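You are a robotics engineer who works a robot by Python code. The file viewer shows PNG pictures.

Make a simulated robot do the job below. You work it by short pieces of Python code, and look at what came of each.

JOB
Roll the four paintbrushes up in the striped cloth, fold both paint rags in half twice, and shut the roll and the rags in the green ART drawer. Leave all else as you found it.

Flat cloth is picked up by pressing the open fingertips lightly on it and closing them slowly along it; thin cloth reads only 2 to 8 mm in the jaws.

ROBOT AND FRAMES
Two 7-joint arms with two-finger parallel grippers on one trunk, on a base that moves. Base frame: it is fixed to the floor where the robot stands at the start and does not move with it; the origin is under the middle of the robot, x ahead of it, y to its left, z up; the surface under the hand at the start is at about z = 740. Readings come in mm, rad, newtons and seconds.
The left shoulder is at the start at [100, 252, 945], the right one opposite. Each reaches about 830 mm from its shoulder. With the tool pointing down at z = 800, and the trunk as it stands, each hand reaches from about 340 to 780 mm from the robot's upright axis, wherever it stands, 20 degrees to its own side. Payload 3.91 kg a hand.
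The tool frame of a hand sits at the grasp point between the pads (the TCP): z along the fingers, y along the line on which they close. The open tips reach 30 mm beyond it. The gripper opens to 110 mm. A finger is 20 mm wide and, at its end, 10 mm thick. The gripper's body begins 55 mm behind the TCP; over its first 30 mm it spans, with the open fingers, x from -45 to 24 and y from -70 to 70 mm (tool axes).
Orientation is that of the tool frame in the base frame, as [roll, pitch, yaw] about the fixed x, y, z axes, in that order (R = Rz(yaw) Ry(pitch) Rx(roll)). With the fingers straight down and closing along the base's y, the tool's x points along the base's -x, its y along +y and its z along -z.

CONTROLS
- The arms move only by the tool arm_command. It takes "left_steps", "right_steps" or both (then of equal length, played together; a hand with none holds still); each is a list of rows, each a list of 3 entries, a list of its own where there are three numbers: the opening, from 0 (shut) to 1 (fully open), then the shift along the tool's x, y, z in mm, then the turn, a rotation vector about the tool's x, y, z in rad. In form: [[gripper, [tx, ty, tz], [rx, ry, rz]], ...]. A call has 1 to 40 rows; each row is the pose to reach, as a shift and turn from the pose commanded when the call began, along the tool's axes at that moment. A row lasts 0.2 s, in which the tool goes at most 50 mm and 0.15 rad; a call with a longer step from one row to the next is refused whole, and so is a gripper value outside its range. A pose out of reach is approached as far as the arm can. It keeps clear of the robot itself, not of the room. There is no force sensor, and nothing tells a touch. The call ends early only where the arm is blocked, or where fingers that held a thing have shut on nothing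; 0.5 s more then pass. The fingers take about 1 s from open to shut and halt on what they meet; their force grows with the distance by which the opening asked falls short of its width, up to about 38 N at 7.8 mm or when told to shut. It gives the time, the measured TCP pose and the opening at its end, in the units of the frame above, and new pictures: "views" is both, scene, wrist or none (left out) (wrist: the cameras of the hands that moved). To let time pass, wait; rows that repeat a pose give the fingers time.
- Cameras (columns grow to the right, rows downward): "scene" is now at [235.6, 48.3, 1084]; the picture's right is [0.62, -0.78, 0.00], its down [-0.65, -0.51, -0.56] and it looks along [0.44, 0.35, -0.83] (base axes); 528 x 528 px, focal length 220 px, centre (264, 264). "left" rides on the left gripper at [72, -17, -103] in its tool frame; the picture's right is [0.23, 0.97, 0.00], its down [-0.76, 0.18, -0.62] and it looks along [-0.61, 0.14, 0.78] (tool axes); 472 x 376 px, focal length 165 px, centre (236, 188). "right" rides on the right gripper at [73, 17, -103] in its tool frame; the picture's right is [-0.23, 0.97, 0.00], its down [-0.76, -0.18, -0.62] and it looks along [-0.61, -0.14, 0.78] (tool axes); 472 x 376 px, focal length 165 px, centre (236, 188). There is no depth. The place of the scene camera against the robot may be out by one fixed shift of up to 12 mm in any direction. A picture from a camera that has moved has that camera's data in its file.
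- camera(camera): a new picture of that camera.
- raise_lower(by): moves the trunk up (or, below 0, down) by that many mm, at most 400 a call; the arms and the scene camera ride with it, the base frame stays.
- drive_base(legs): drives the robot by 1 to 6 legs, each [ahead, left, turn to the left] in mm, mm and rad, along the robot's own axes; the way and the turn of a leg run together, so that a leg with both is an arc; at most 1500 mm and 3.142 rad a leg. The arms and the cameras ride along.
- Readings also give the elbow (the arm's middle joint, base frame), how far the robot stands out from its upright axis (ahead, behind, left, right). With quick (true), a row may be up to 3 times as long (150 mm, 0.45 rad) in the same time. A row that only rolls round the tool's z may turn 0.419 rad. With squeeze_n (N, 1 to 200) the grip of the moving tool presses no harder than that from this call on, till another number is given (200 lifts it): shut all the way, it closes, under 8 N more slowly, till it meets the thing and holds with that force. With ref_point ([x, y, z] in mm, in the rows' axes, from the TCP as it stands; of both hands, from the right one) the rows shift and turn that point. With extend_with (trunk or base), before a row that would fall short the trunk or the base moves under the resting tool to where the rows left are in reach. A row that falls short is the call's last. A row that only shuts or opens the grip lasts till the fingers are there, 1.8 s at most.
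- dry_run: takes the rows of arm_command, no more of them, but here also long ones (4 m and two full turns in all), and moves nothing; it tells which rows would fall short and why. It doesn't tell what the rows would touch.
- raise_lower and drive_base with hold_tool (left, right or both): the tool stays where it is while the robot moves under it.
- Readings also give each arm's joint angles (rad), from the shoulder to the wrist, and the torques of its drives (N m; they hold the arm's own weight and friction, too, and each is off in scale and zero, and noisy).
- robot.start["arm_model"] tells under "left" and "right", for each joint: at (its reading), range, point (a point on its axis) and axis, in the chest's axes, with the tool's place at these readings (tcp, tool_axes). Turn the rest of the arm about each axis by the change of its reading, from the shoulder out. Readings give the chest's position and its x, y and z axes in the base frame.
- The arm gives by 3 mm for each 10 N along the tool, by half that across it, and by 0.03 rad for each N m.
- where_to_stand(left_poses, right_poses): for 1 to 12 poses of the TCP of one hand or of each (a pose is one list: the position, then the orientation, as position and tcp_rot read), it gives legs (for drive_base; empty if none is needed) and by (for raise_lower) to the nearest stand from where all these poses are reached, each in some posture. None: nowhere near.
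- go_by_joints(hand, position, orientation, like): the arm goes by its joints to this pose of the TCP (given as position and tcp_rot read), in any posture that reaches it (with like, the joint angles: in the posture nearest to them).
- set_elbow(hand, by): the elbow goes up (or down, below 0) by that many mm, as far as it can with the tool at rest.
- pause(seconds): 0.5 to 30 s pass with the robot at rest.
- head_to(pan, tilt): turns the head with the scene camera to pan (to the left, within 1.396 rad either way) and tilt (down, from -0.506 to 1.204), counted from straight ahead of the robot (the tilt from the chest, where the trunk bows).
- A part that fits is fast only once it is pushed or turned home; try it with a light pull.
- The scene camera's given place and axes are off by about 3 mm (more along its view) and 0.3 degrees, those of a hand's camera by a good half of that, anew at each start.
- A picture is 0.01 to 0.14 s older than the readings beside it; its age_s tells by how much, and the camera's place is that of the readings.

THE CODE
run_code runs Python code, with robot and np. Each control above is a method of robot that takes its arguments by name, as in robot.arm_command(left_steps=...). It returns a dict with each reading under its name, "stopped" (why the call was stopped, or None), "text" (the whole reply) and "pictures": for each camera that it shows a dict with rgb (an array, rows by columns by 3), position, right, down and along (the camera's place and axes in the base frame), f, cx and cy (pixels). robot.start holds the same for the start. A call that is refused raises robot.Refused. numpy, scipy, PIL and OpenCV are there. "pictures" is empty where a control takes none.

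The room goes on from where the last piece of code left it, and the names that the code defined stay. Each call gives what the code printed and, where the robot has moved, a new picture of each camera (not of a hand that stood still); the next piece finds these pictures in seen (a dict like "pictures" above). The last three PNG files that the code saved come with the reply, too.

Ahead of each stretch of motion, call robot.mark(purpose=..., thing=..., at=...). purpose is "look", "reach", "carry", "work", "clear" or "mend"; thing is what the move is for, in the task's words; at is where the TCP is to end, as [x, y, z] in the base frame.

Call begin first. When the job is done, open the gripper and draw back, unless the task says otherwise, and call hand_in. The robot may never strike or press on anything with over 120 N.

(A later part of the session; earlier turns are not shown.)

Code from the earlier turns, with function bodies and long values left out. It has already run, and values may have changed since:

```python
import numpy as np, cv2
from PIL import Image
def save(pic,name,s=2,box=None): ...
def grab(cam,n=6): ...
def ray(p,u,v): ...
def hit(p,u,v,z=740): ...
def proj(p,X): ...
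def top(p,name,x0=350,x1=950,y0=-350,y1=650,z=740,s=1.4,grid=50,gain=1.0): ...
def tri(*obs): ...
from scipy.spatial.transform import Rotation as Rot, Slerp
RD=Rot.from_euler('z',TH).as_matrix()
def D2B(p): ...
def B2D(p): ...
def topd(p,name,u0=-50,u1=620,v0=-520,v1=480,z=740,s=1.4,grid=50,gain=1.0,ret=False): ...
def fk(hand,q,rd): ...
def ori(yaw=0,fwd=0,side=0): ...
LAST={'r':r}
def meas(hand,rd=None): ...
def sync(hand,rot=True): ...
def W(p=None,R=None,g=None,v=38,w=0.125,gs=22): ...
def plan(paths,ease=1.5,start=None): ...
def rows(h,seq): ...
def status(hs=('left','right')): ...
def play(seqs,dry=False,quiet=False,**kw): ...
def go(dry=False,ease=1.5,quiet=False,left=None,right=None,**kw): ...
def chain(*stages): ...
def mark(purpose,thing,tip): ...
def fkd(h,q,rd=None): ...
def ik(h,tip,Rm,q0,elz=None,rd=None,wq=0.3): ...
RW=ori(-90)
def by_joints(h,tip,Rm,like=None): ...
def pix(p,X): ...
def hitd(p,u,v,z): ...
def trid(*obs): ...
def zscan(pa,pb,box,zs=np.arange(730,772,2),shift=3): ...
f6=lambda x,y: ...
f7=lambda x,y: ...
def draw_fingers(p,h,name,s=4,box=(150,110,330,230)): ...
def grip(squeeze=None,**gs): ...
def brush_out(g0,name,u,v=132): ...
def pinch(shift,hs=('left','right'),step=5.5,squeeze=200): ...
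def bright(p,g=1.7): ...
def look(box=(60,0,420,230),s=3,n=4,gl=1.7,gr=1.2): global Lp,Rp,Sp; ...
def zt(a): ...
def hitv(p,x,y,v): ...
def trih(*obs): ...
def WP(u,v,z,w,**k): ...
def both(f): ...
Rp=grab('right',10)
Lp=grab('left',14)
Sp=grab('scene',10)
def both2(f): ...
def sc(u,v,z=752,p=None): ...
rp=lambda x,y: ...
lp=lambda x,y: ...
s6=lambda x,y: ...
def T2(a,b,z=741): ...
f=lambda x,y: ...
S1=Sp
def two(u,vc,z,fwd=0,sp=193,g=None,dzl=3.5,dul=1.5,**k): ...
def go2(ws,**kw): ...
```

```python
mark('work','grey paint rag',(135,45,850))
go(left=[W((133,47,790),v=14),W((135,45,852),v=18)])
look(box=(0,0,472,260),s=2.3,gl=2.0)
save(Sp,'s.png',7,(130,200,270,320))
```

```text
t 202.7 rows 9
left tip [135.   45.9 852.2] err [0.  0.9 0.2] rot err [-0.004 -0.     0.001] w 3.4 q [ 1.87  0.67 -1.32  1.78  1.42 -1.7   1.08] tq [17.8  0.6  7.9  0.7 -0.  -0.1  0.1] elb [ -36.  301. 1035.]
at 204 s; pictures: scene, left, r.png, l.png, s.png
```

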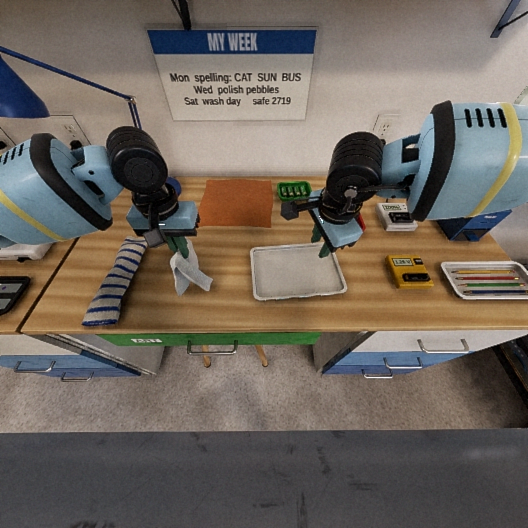

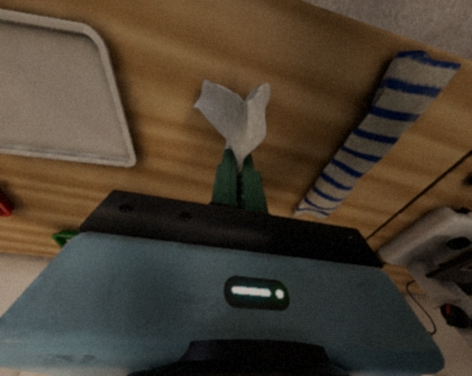

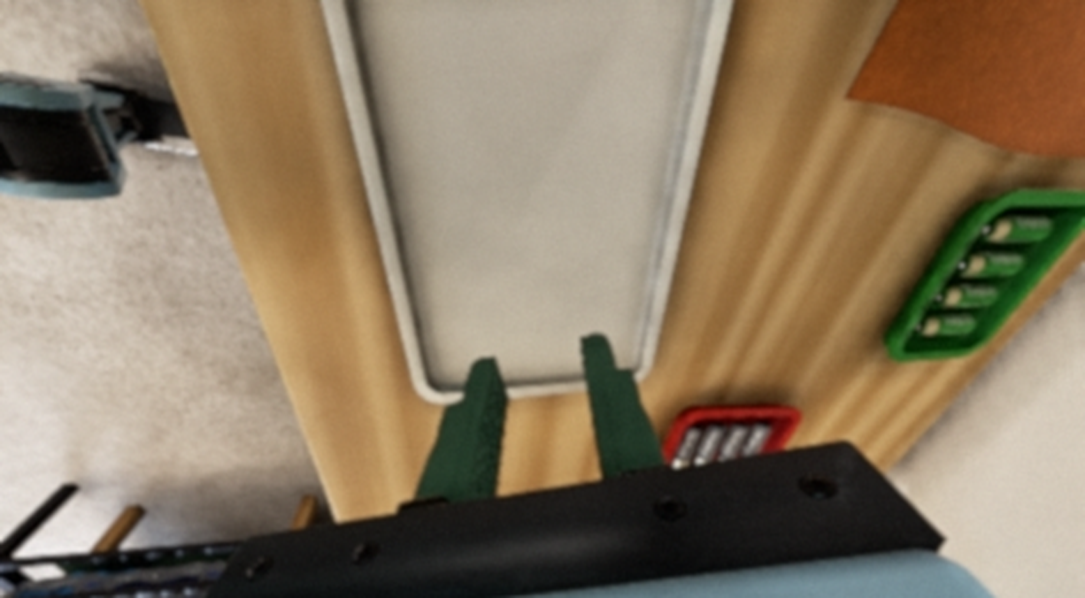

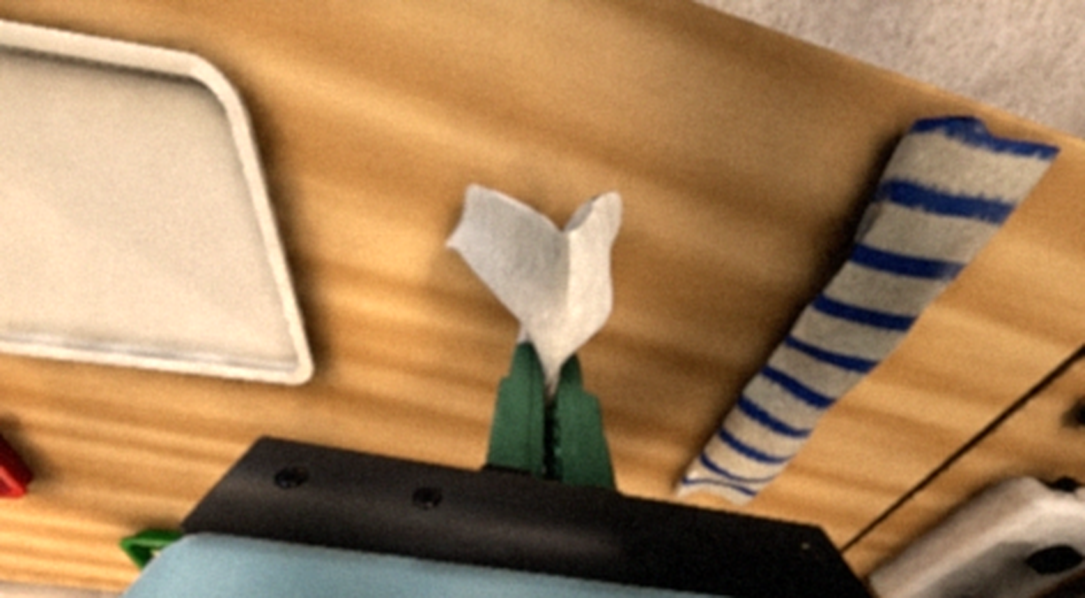

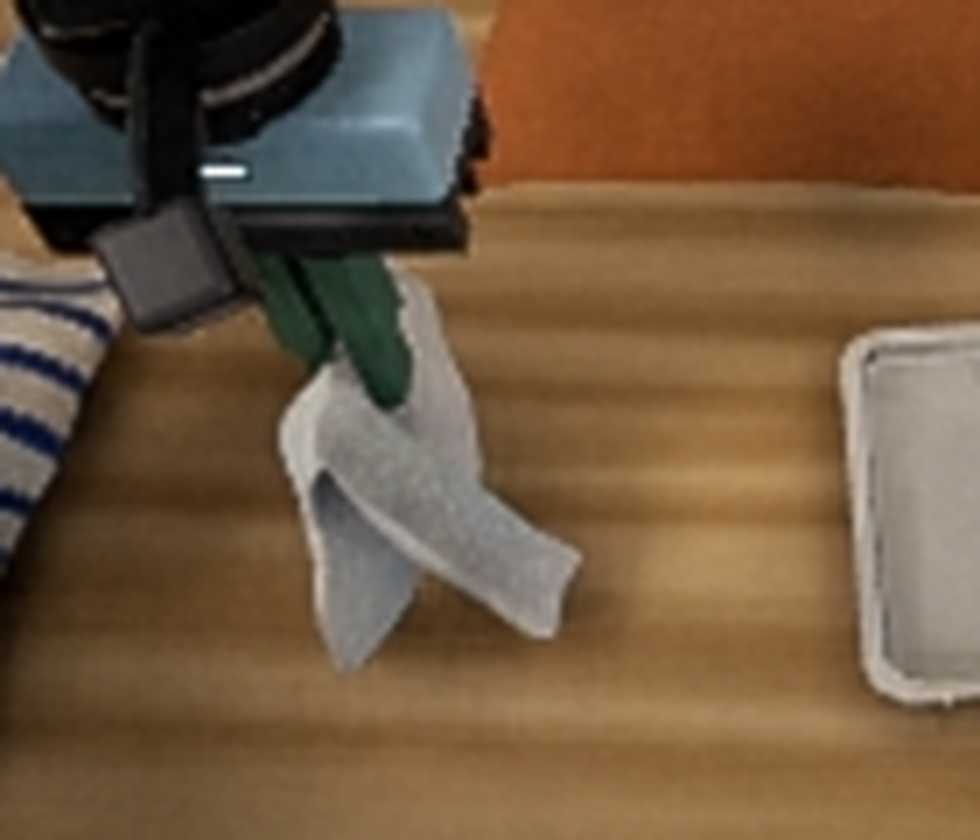

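```python
def layL(v,yaw,ue=24,dz=0):
    return [W((ue+146,v+8,852+dz),ori(yaw,8),v=22,w=0.14),W((ue+136,v,842+dz),ori(yaw,10),v=16),W((ue+111,v,829+dz),ori(yaw,16),v=16),W((ue+76,v,805+dz),ori(yaw,27),v=18),W((ue+38,v,777+dz),ori(yaw,37),v=18),W((ue,v,755+dz),ori(yaw,45),v=16)]
for yaw in (90,-90):
    go(left=[W((158,20,856),ori(yaw/2,4),w=0.14)]+layL(-15,yaw)+[W((22,-15,759),g=16),W((-18,-15,760),ori(yaw,42)),W((-10,-15,800),ori(yaw,25))],dry=True)
```

```text
29 rows; every row is in reach
29 rows; every row is in reach
at 204 s; pictures: scene
```

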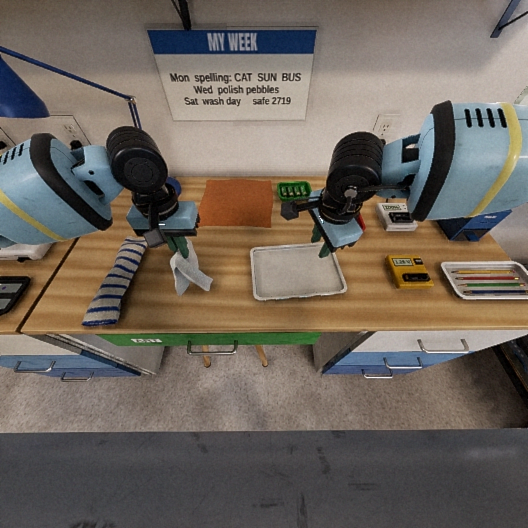

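```python
mark('work','grey paint rag',(24,-15,755))
go(left=[W((158,20,856),ori(45,4),w=0.14)]+layL(-15,90))
look(box=(0,0,472,260),s=2.3,gl=2.0)
save(Sp,'s.png',7,(150,220,290,350))
```

```text
t 209.4 rows 25
left tip [ 23.9 -14.1 755.7] err [-0.1  0.9  0.7] rot err [-0.002 -0.003 -0.001] w 3.3 q [ 1.11  0.63 -1.37  2.41 -0.09 -1.76  2.96] tq [ 9.2  0.5  4.8  4.2 -0.7  0.1  0.1] elb [-148.  289.  854.]
at 209 s; pictures: scene, left, r.png, l.png, s.png
```

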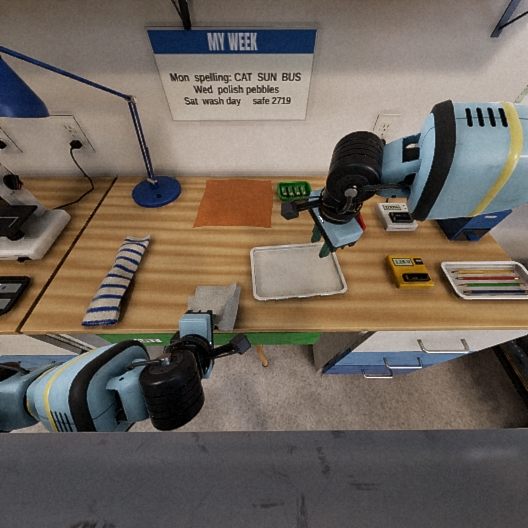

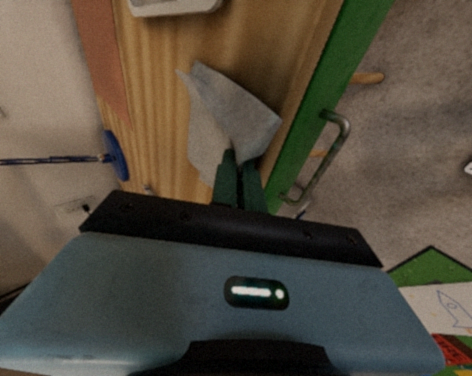

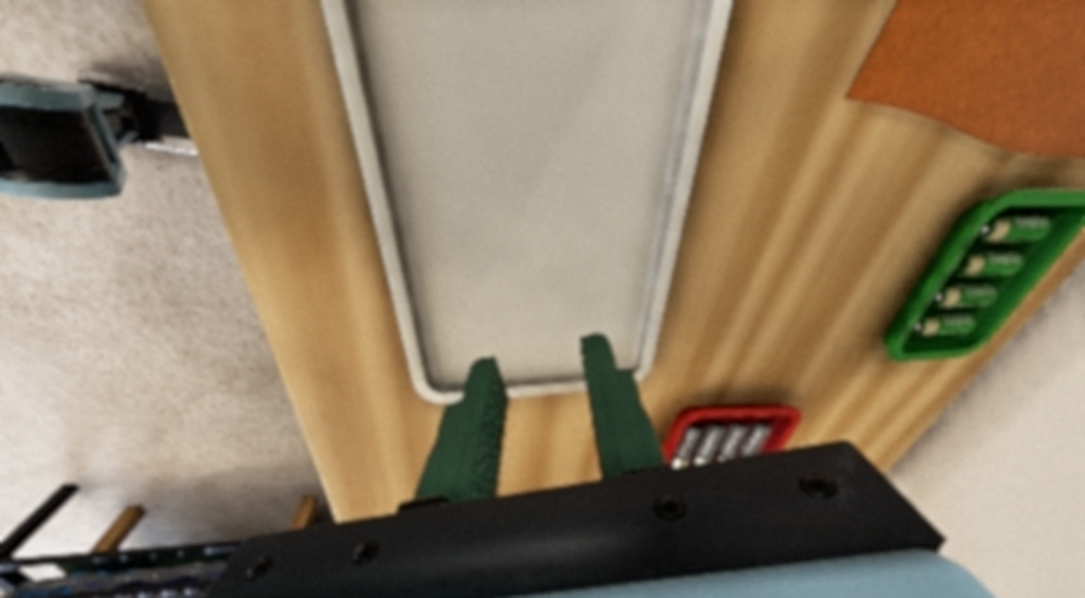

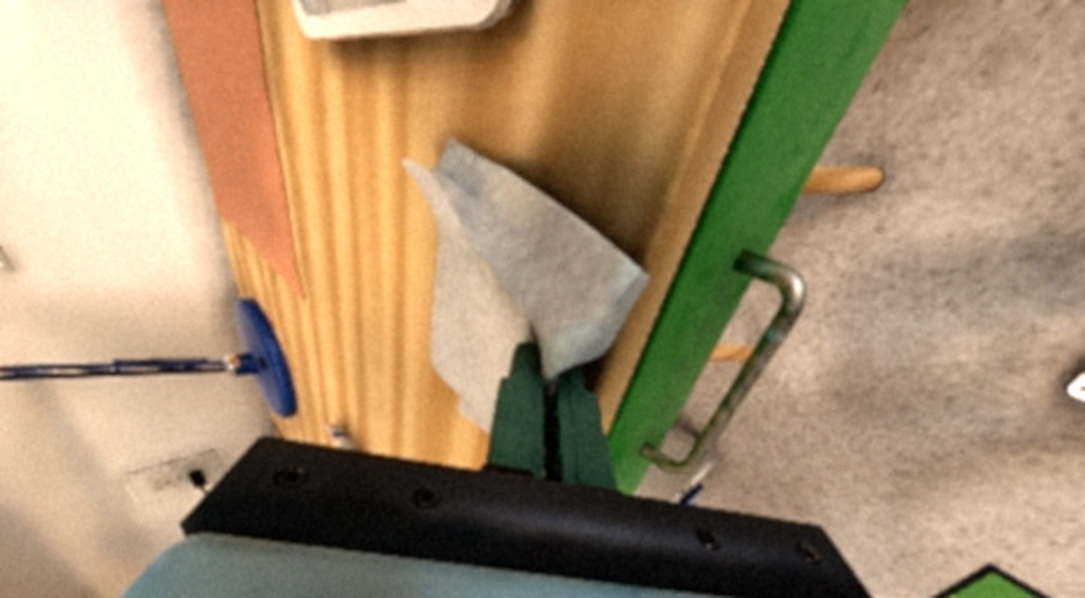

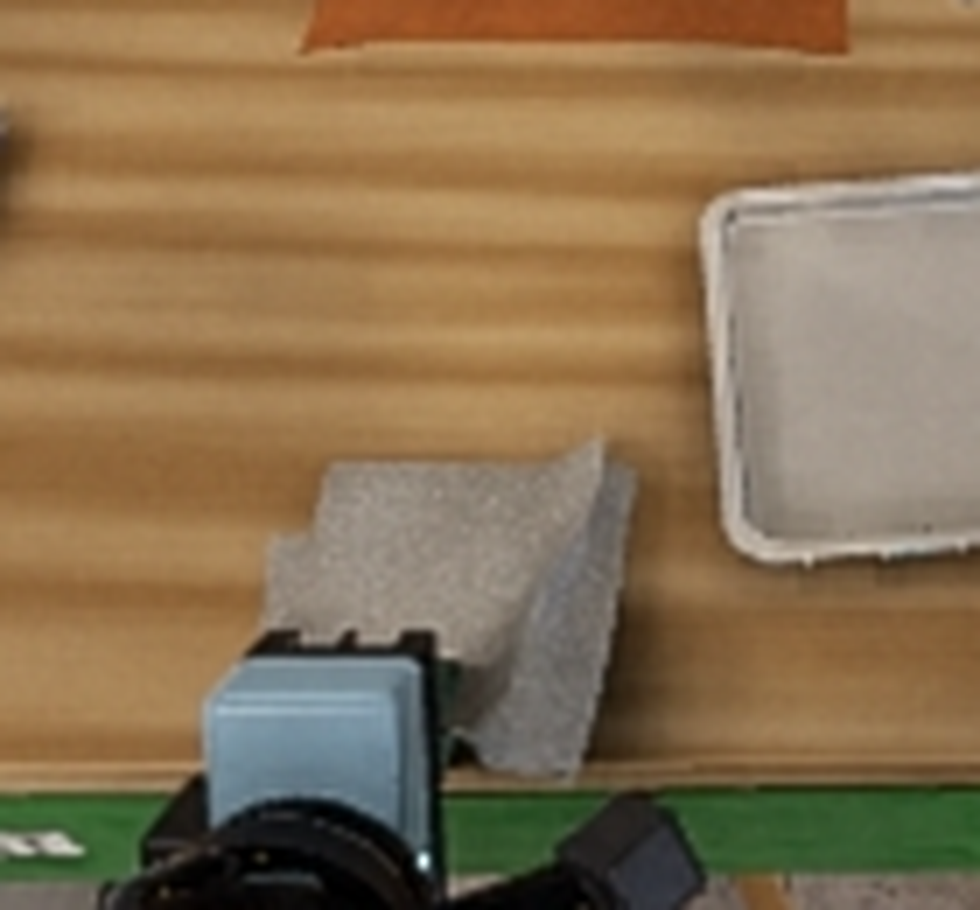

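```python
topd(Sp,'top.png',-50,170,-130,100,z=746,s=4,grid=25)
topd(bright(Lp,2.0),'topl.png',-50,170,-130,100,z=750,s=4,grid=25)
save(bright(Lp,2.0),'l.png',7,(160,45,300,205))
```

```text
at 209 s; pictures: top.png, topl.png, l.png
```

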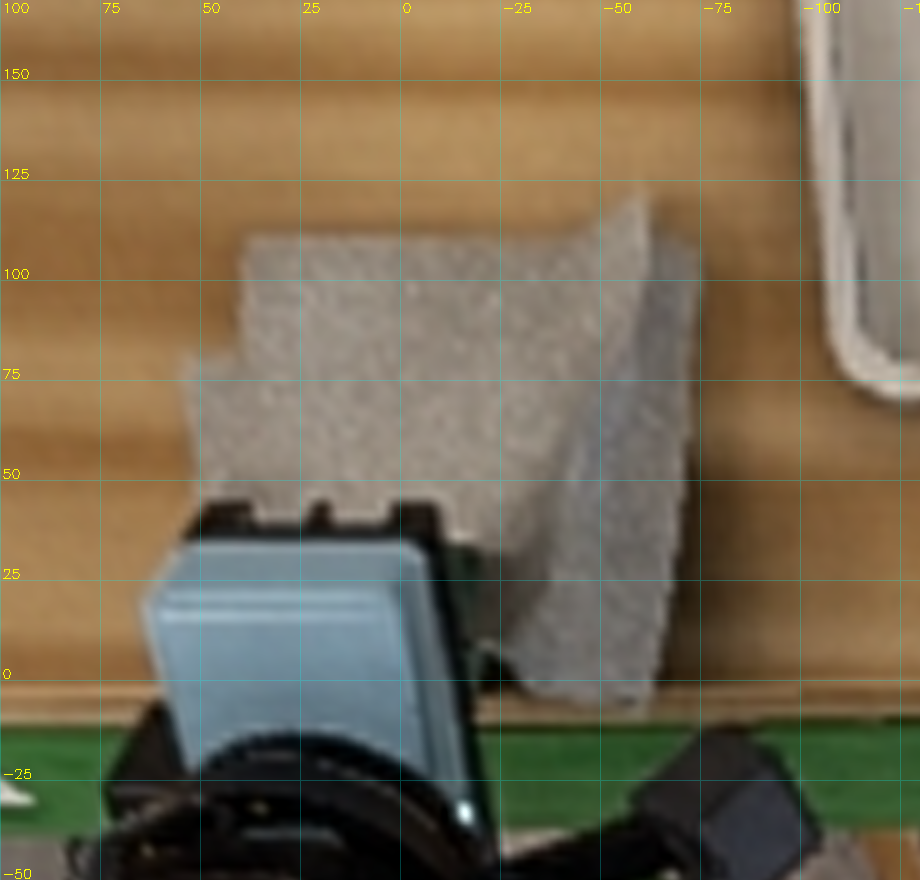

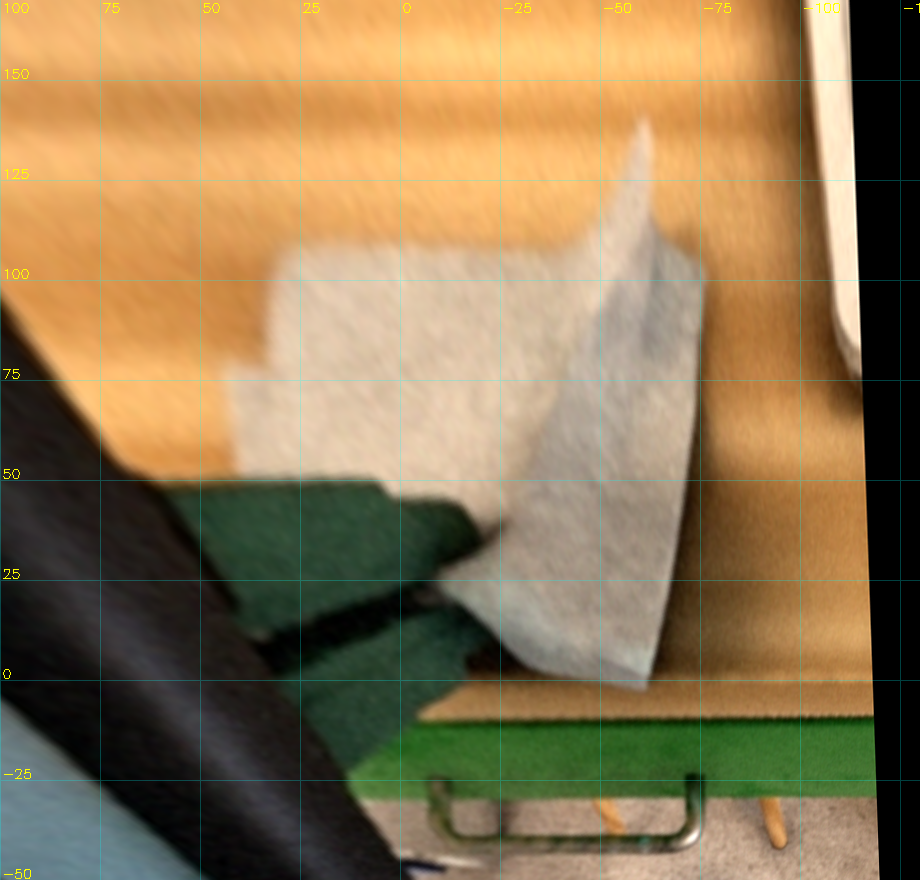

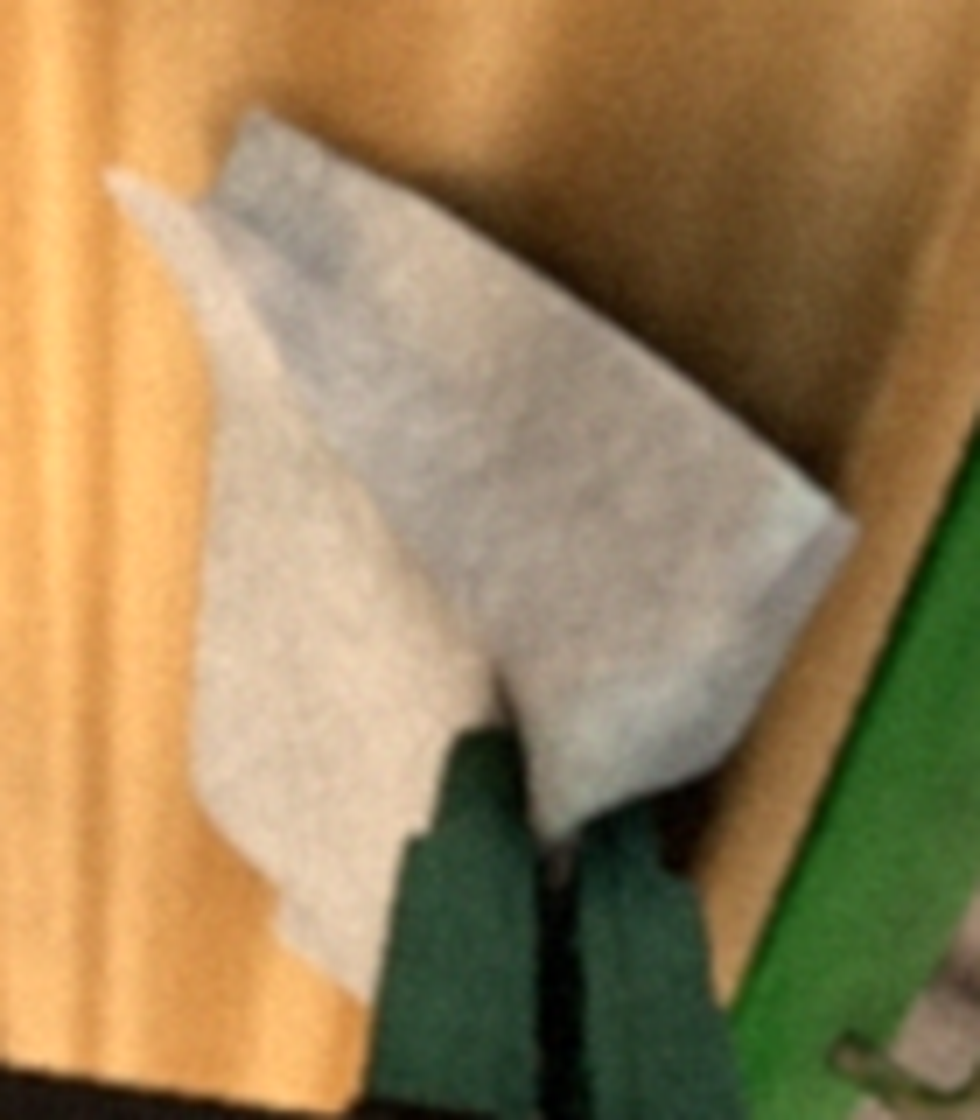

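```python
def mkcam(h,tip,Rm):
    pos={'left':[72,-17,-103],'right':[73,17,-103]}[h]
    ax={'left':([0.23,0.97,0],[-0.76,0.18,-0.62],[-0.61,0.14,0.78]),'right':([-0.23,0.97,0],[-0.76,-0.18,-0.62],[-0.61,-0.14,0.78])}[h]
    c=np.array(tip)+Rm@(np.array(pos)-[0,0,30])
    return dict(position=D2B(c),right=RD@Rm@ax[0],down=RD@Rm@ax[1],along=RD@Rm@ax[2],f=165,cx=236,cy=188)
cl=mkcam('left',(143.1,-214.7,865.8),RW); cr=mkcam('right',(140.8,-407.4,862.5),RW)
for nm,a,b in [('upper disc',(180,100),(130,103)),('lower disc',(195,190),(180,185)),('front',(245,140),(215,140))]:
    print(nm,trid((cl,a[0]/2.3,a[1]/2.3),(cr,b[0]/2.3,b[1]/2.3)))
    for z in (300,450,600): print('  ',z,hitd(cl,a[0]/2.3,a[1]/2.3,z),hitd(cr,b[0]/2.3,b[1]/2.3,z))
print('cur right',[hitd(Rp,120/2.3,140/2.3,z) for z in (300,450,600)], trid((Rp,120/2.3,140/2.3),(cl,245/2.3,140/2.3)),trid((Rp,120/2.3,140/2.3),(cr,215/2.3,140/2.3)))
print('stool feet',hitd(S1,207,365,0),hitd(S1,266,365,0))
def pose(tip,Rm):
    return [float(x) for x in D2B(np.array(tip)-30*Rm[:,2])]+[float(x) for x in Rot.from_matrix(RD@Rm).as_euler('xyz')]
r_=robot.where_to_stand(left_poses=[pose((458,64,741),RW),pose((458,64,865),RW)],right_poses=[pose((457,-127,737),RW),pose((457,-127,862),RW)]); print(r_['text'])
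save(bright(Rp,1.3),'r.png',5,(0,0,160,130))
```

```text
upper disc (array([-266.5, -211. ,  453.3]), [2.4, 2.4])
   300 [-373.  -229.4  300. ] [-390.3 -176.2  300. ]
   450 [-265.9 -210.8  450. ] [-272.1 -210.3  450. ]
   600 [-158.7 -192.2  600. ] [-153.9 -244.4  600. ]
lower disc (array([-251. , -289. ,  485.7]), [0.1, 0.1])
   300 [-387.3 -342.   300. ] [-400.1 -272.5  300. ]
   450 [-277.1 -299.2  450. ] [-279.8 -285.9  450. ]
   600 [-166.9 -256.4  600. ] [-159.5 -299.2  600. ]
front (array([-260.1, -246.7,  364.5]), [2.6, 2.6])
   300 [-296.1 -256.6  300. ] [-306.3 -238.   300. ]
   450 [-205.5 -232.1  450. ] [-206.2 -258.8  450. ]
   600 [-114.8 -207.7  600. ] [-106.1 -279.6  600. ]
cur right [array([-291. , -256.6,  300. ]), array([-200.3, -240.8,  450. ]), array([-109.6, -225. ,  600. ])] (array([-297.6, -257.5,  293.3]), [2.2, 2.2]) (array([-245.6, -249. ,  383.4]), [4.3, 4.3])
stool feet [ 64.8 163.6   0. ] [  64.4 -145.1    0. ]
legs: None
by: None
at 209 s; pictures: scene, r.png
```

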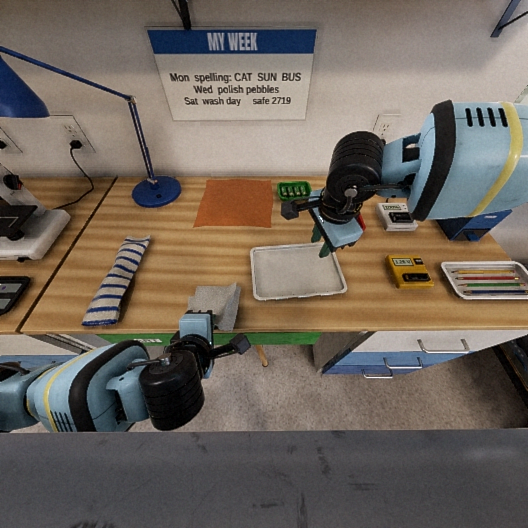

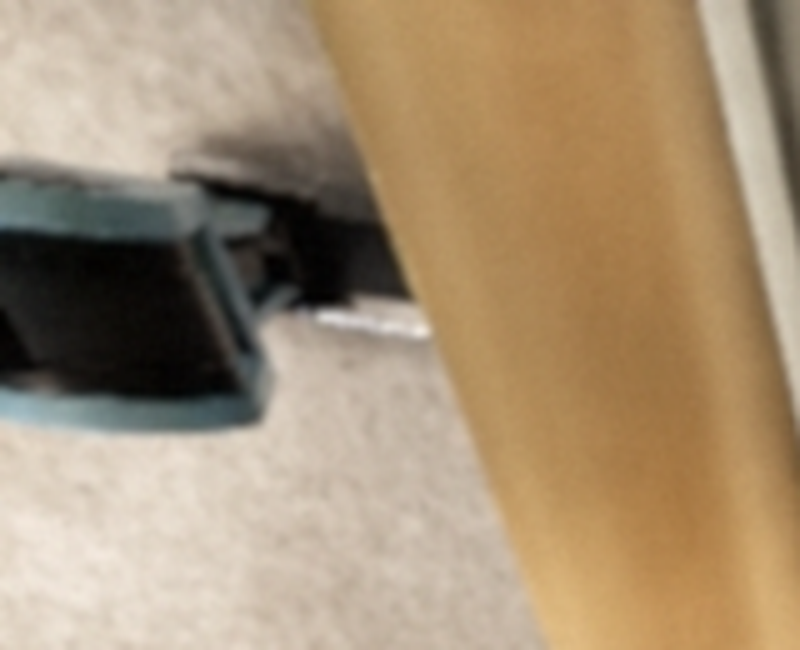

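```python
for du,dv in ((180,100),(160,100),(140,100)):
    L=[W((100,-15,830),ori(20,10)),W((420-du,64-dv,830),ori(-70)),W((458-du,64-dv,790),RW),W((458-du,64-dv,741),RW),W((458-du,64-dv,850),RW)]
    R=[W(),W((420-du,-127-dv,830),ori(-80)),W((457-du,-127-dv,790),RW),W((457-du,-127-dv,737),RW),W((457-du,-127-dv,846),RW)]
    print(du,dv); go(left=L,right=R,dry=True)
```

```text
180 100
36 rows; every row is in reach
160 100
36 rows; every row is in reach
140 100
36 rows; left hand would fall short: row 30, 31, 32, 33, 34, 35, 36 (row 30: the arm is stretched; short by 11.0 mm and 0.052 rad; the last pose is in reach with the trunk moved by -50.0 mm; with extend_with the robot looks for a place from which the rows are in reach)
right hand would fall short: row 30, 31, 32, 33, 34, 35, 36 (row 30: the arm is stretched; short by 11.0 mm and 0.035 rad; the last pose is in reach with the trunk moved by -50.0 mm; with extend_with the robot looks for a place from which the rows are in reach)
at 209 s; pictures: scene
```

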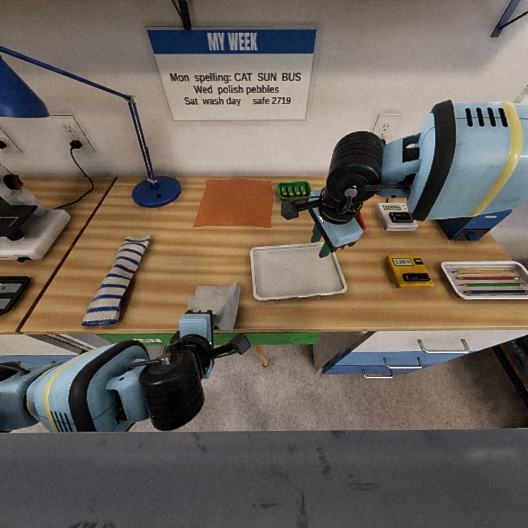

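```python
mark('clear','grey paint rag',(100,-25,830))
L=[W((3,-15,753),v=10),W((2,-15,755),g=18,gs=6),W((-27,-15,757),ori(90,42),20,v=12),W((-25,-15,790),ori(70,28),30,v=22),W((40,-22,825),ori(-5,10),50,w=0.14),W((100,-25,830),RW,68,w=0.14)]
r_=go(left=L,dry=True)
if 'every row' in r_['text']:
    go(left=L)
    look(box=(0,0,472,260),s=2.3,gl=2.0)
    topd(Sp,'top.png',-50,170,-130,100,z=746,s=4,grid=25)
```

```text
33 rows; left hand would fall short: row 9, 10, 11, 12, 13, 14, 15, 16 (row 9: joint 4 at its end (1 is at the shoulder); short by 4.0 mm and 0.035 rad; another posture of the arm reaches the last pose; with extend_with the robot looks for a place from which the rows are in reach)
at 209 s; pictures: scene
```

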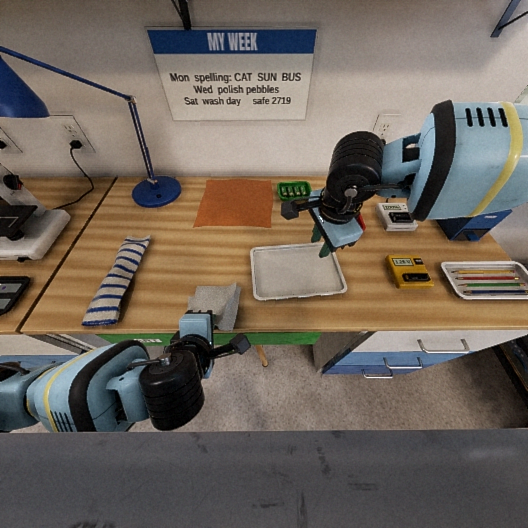

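```python
L=[W((3,-15,753),ori(90,43),v=10),W((2,-15,755),ori(90,41),g=18,gs=6),W((-22,-22,755),ori(90,34),20,v=12),W((-22,-38,788),ori(75,20),30,v=22),W((40,-36,825),ori(-5,8),50,w=0.14),W((100,-25,830),RW,68,w=0.14)]
r_=go(left=L,dry=True)
if 'every row' in r_['text']:
    go(left=L)
    look(box=(0,0,472,260),s=2.3,gl=2.0)
    topd(Sp,'top.png',-50,170,-130,100,z=746,s=4,grid=25)
```

```text
33 rows; every row is in reach
t 216.9 rows 33
left tip [100.  -24.4 830.2] err [-0.   0.6  0.2] rot err [-0.    -0.002 -0.001] w 68.5 q [ 1.92  0.54 -1.47  1.84  1.42 -1.62 -0.28] tq [17.6  0.   8.1  0.4 -0.  -0.1  0.1] elb [ -14.  263. 1039.]
at 217 s; pictures: scene, left, r.png, l.png, top.png
```

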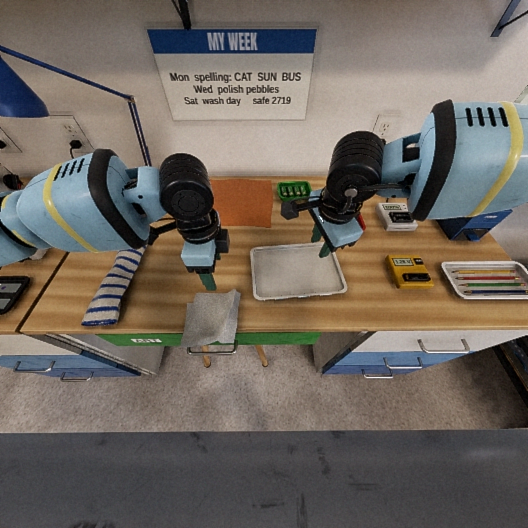

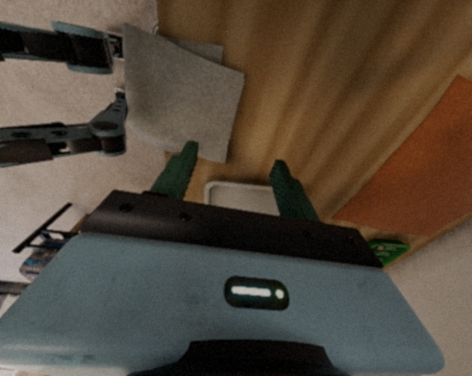

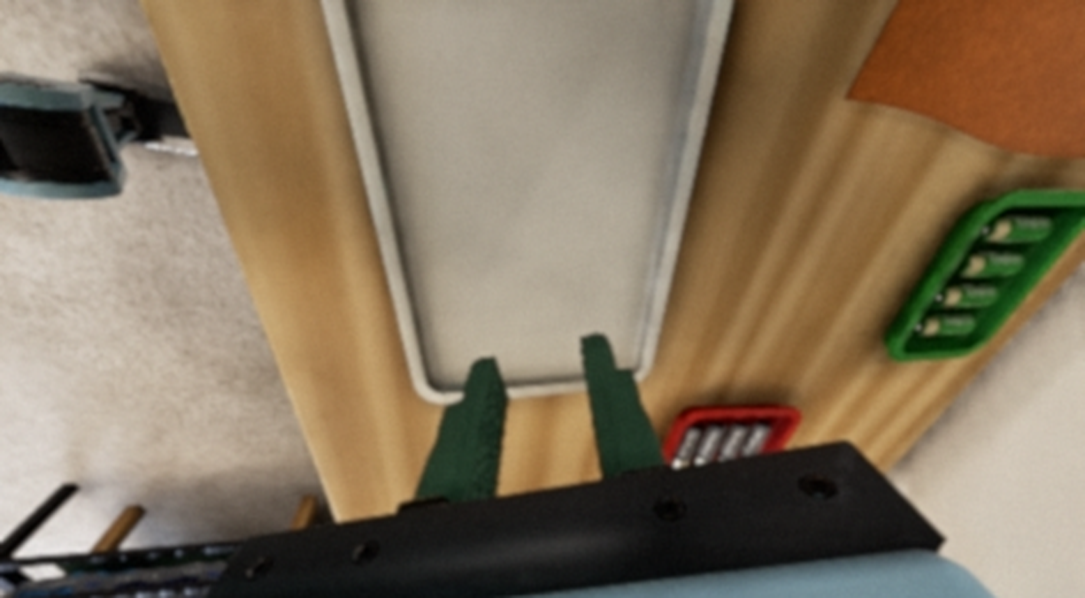

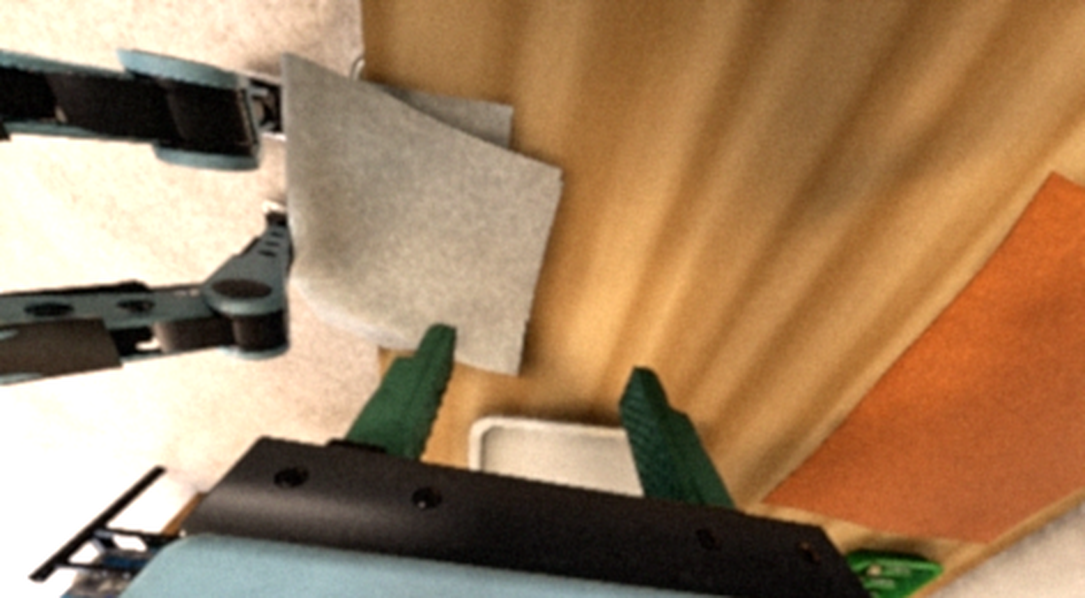

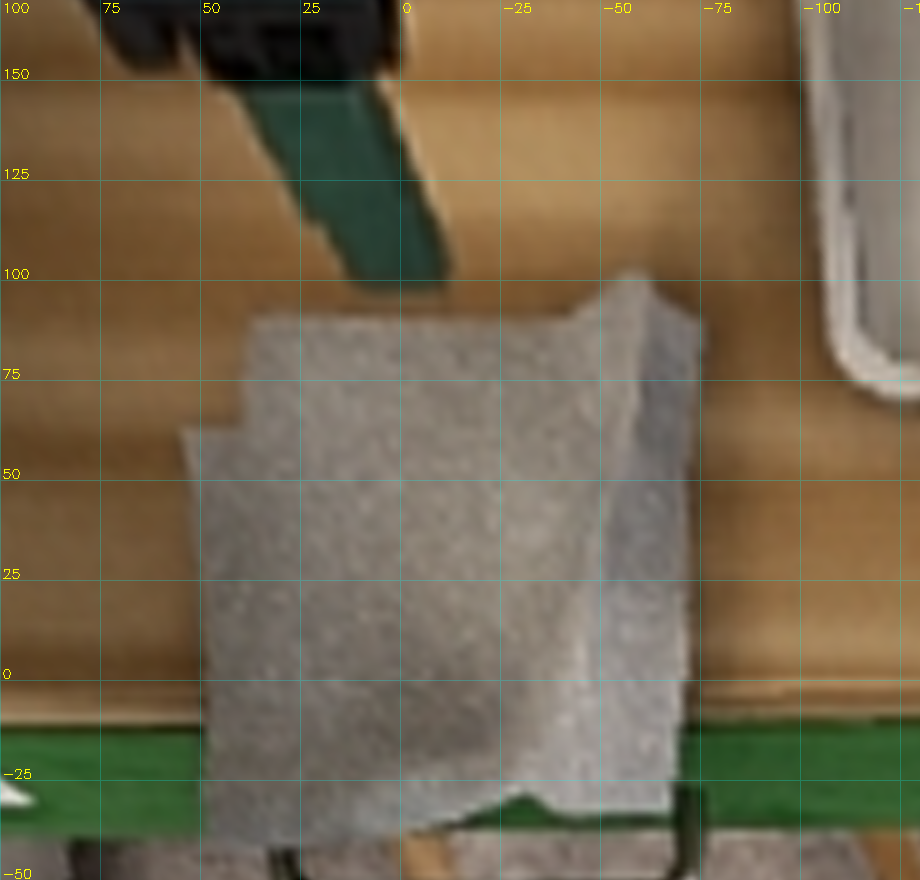

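```python
mark('reach','orange paint rag',(270,75,830))
rd=robot.drive_base(legs=[[170,100,0]]); LAST['r']=rd
print(rd['stopped'],rd['time'],rd['robot x, y, heading'],B2D([*rd['robot x, y, heading'][:2],0]))
sync('left'); sync('right'); status()
look(box=(0,0,472,260),s=2.3,gl=2.0)
topd(Sp,'top.png',280,620,-220,160,z=741,s=2.6)
```

```text
None 218.8 [279.4, 222.4, 0.128] [-210.39051062  -32.10845746    0.        ]
left tip [272.4  74.8 829.8] err [0. 0. 0.] rot err [0. 0. 0.] w 68.5 q [ 1.92  0.54 -1.47  1.84  1.42 -1.62 -0.28] tq [18.4 -0.2  7.9  0.4  0.  -0.1  0. ] elb [ 158.  362. 1039.]
right tip [ 323.  -159.7  849.8] err [0. 0. 0.] rot err [0. 0. 0.] w 30.8 q [ 2.28  0.54 -1.87  1.82 -1.64  1.28 -0.63] tq [13.1  0.1  5.  -1.4  0.  -0.   0. ] elb [ 159. -434. 1136.]
at 219 s; pictures: scene, right, left, r.png, l.png, top.png
```

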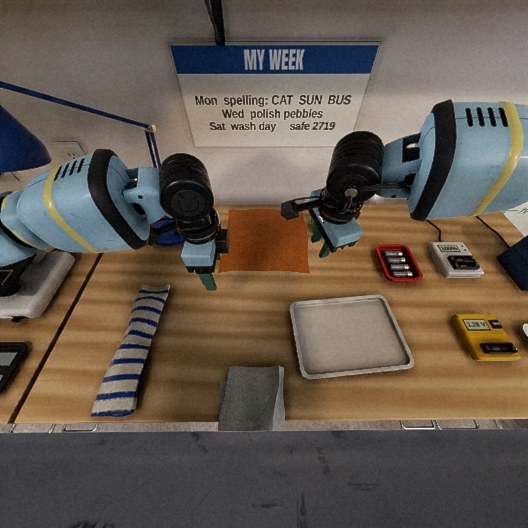

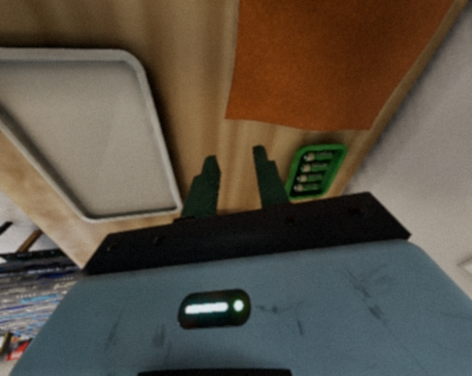

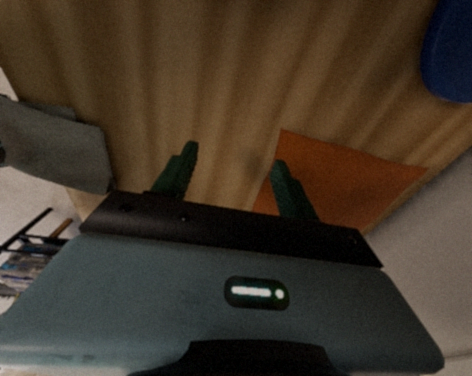

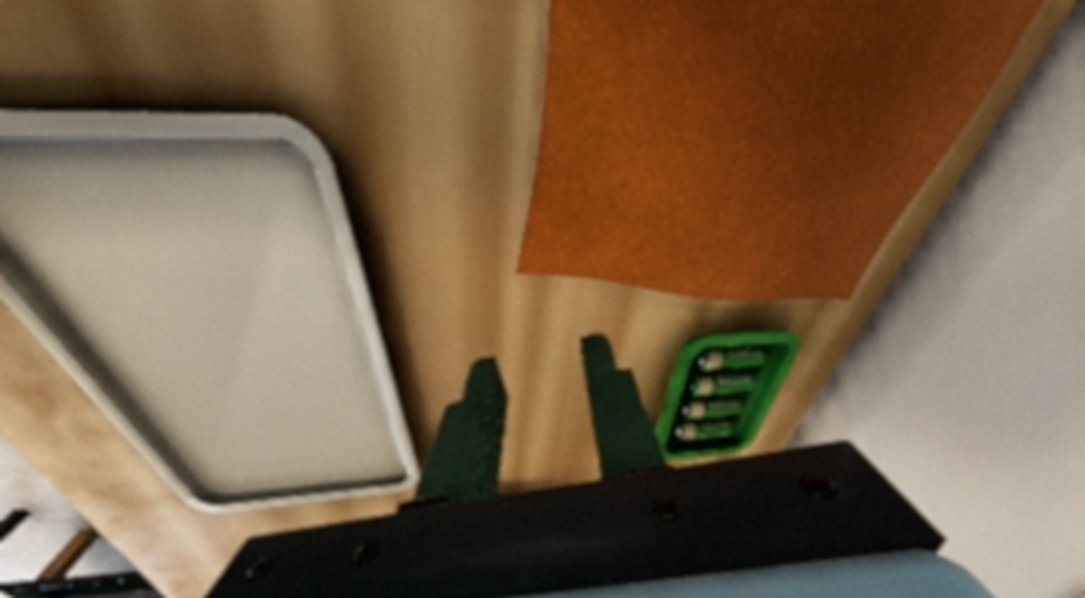

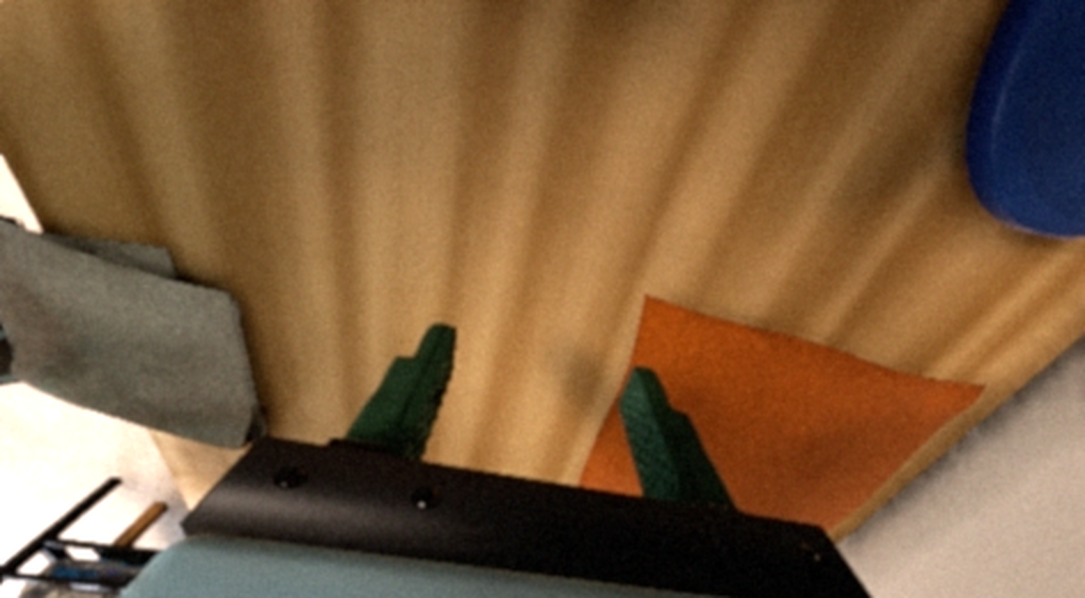

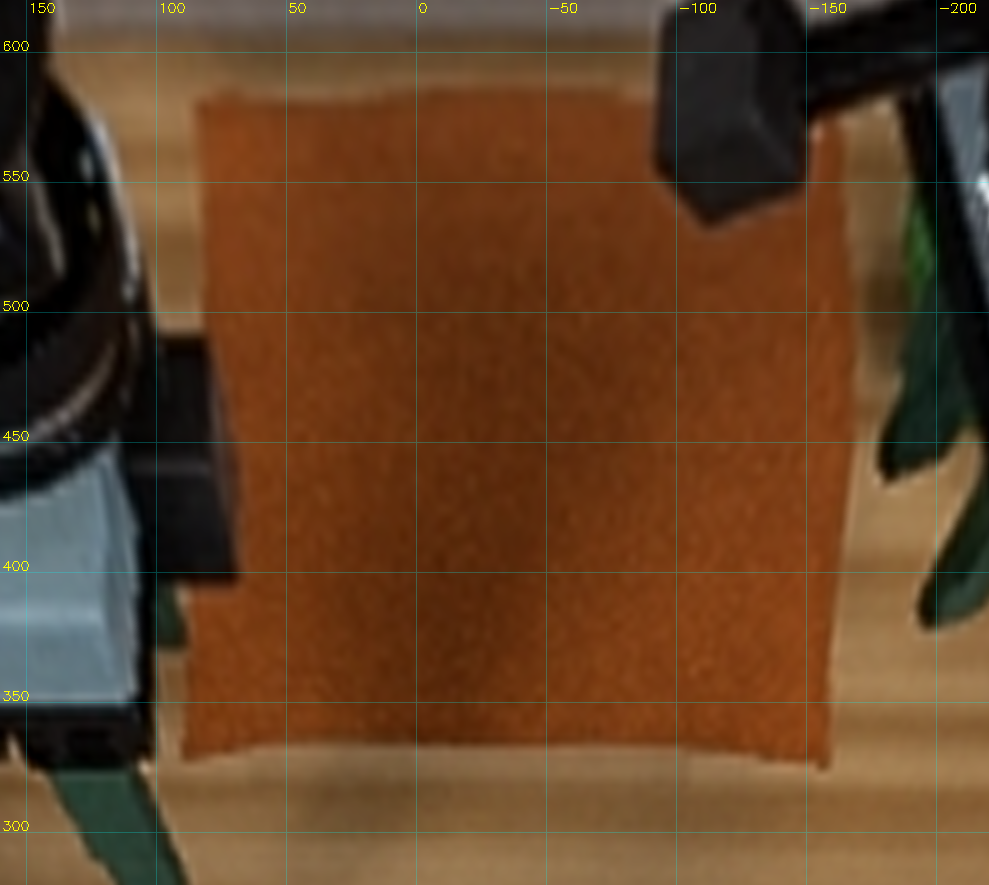

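```python
print('L',hitd(Lp,646/2.3,295/2.3,744),hitd(Lp,986/2.3,387/2.3,744))
print('R',hitd(Rp,517/2.3,273/2.3,740),hitd(Rp,851/2.3,298/2.3,740))
mark('reach','orange paint rag',(459,56,748))
L=[W((400,64,815),RW,68),W((459,56,780),RW),W((459,56,752),v=18)]
R=[W((415,-145,825),ori(-84,3),55),W((456,-136,778),RW,68),W((456,-136,748),v=18)]
r_=go(left=L,right=R,dry=True)
if 'every row' in r_['text']:
    go(left=L,right=R)
    look(box=(60,0,420,230),s=3,gl=2.0)
    topd(Rp,'topr.png',280,620,-220,0,z=738,s=2.2,gain=1.3)
    a=topd(Rp,'',280,620,-200,-60,z=738,s=2.6,gain=1.3,ret=True); b=topd(Lp,'',280,620,-10,130,z=742,s=2.6,gain=2,ret=True)
    im=np.hstack([b,a]).copy()
    for u in range(300,620,25):
        cv2.line(im,(0,int((620-u)*2.6)),(im.shape[1],int((620-u)*2.6)),(0,200,200),1); cv2.putText(im,str(u),(2,int((620-u)*2.6)-2),0,0.45,(255,255,0),1)
    Image.fromarray(im).save('topr.png')
```

```text
L [330.5  88.1 744. ] [577.1  82.9 744. ]
R [ 326.6 -155.4  740. ] [ 578.2 -156.7  740. ]
9 rows; every row is in reach
t 221.1 rows 9
left tip [459.1  55.9 752.4] err [ 0.1 -0.1  0.4] rot err [ 0.002 -0.002 -0.   ] w 68.5 q [ 1.88  0.03 -1.48  0.61  1.37 -1.44 -0.99] tq [23.  -0.5  4.1  0.6 -0.1 -0.1  0.1] elb [ 189.  197. 1019.]
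right tip [ 456.7 -135.8  748.1] err [0.7 0.2 0.1] rot err [ 0.002 -0.006 -0.   ] w 67.6 q [ 1.98  0.08 -1.81  0.68 -1.45  1.31 -0.96] tq [16.6  0.6  2.7 -1.6  0.1  0.   0. ] elb [ 194. -282. 1042.]
at 221 s; pictures: scene, right, left, r.png, l.png, topr.png
```

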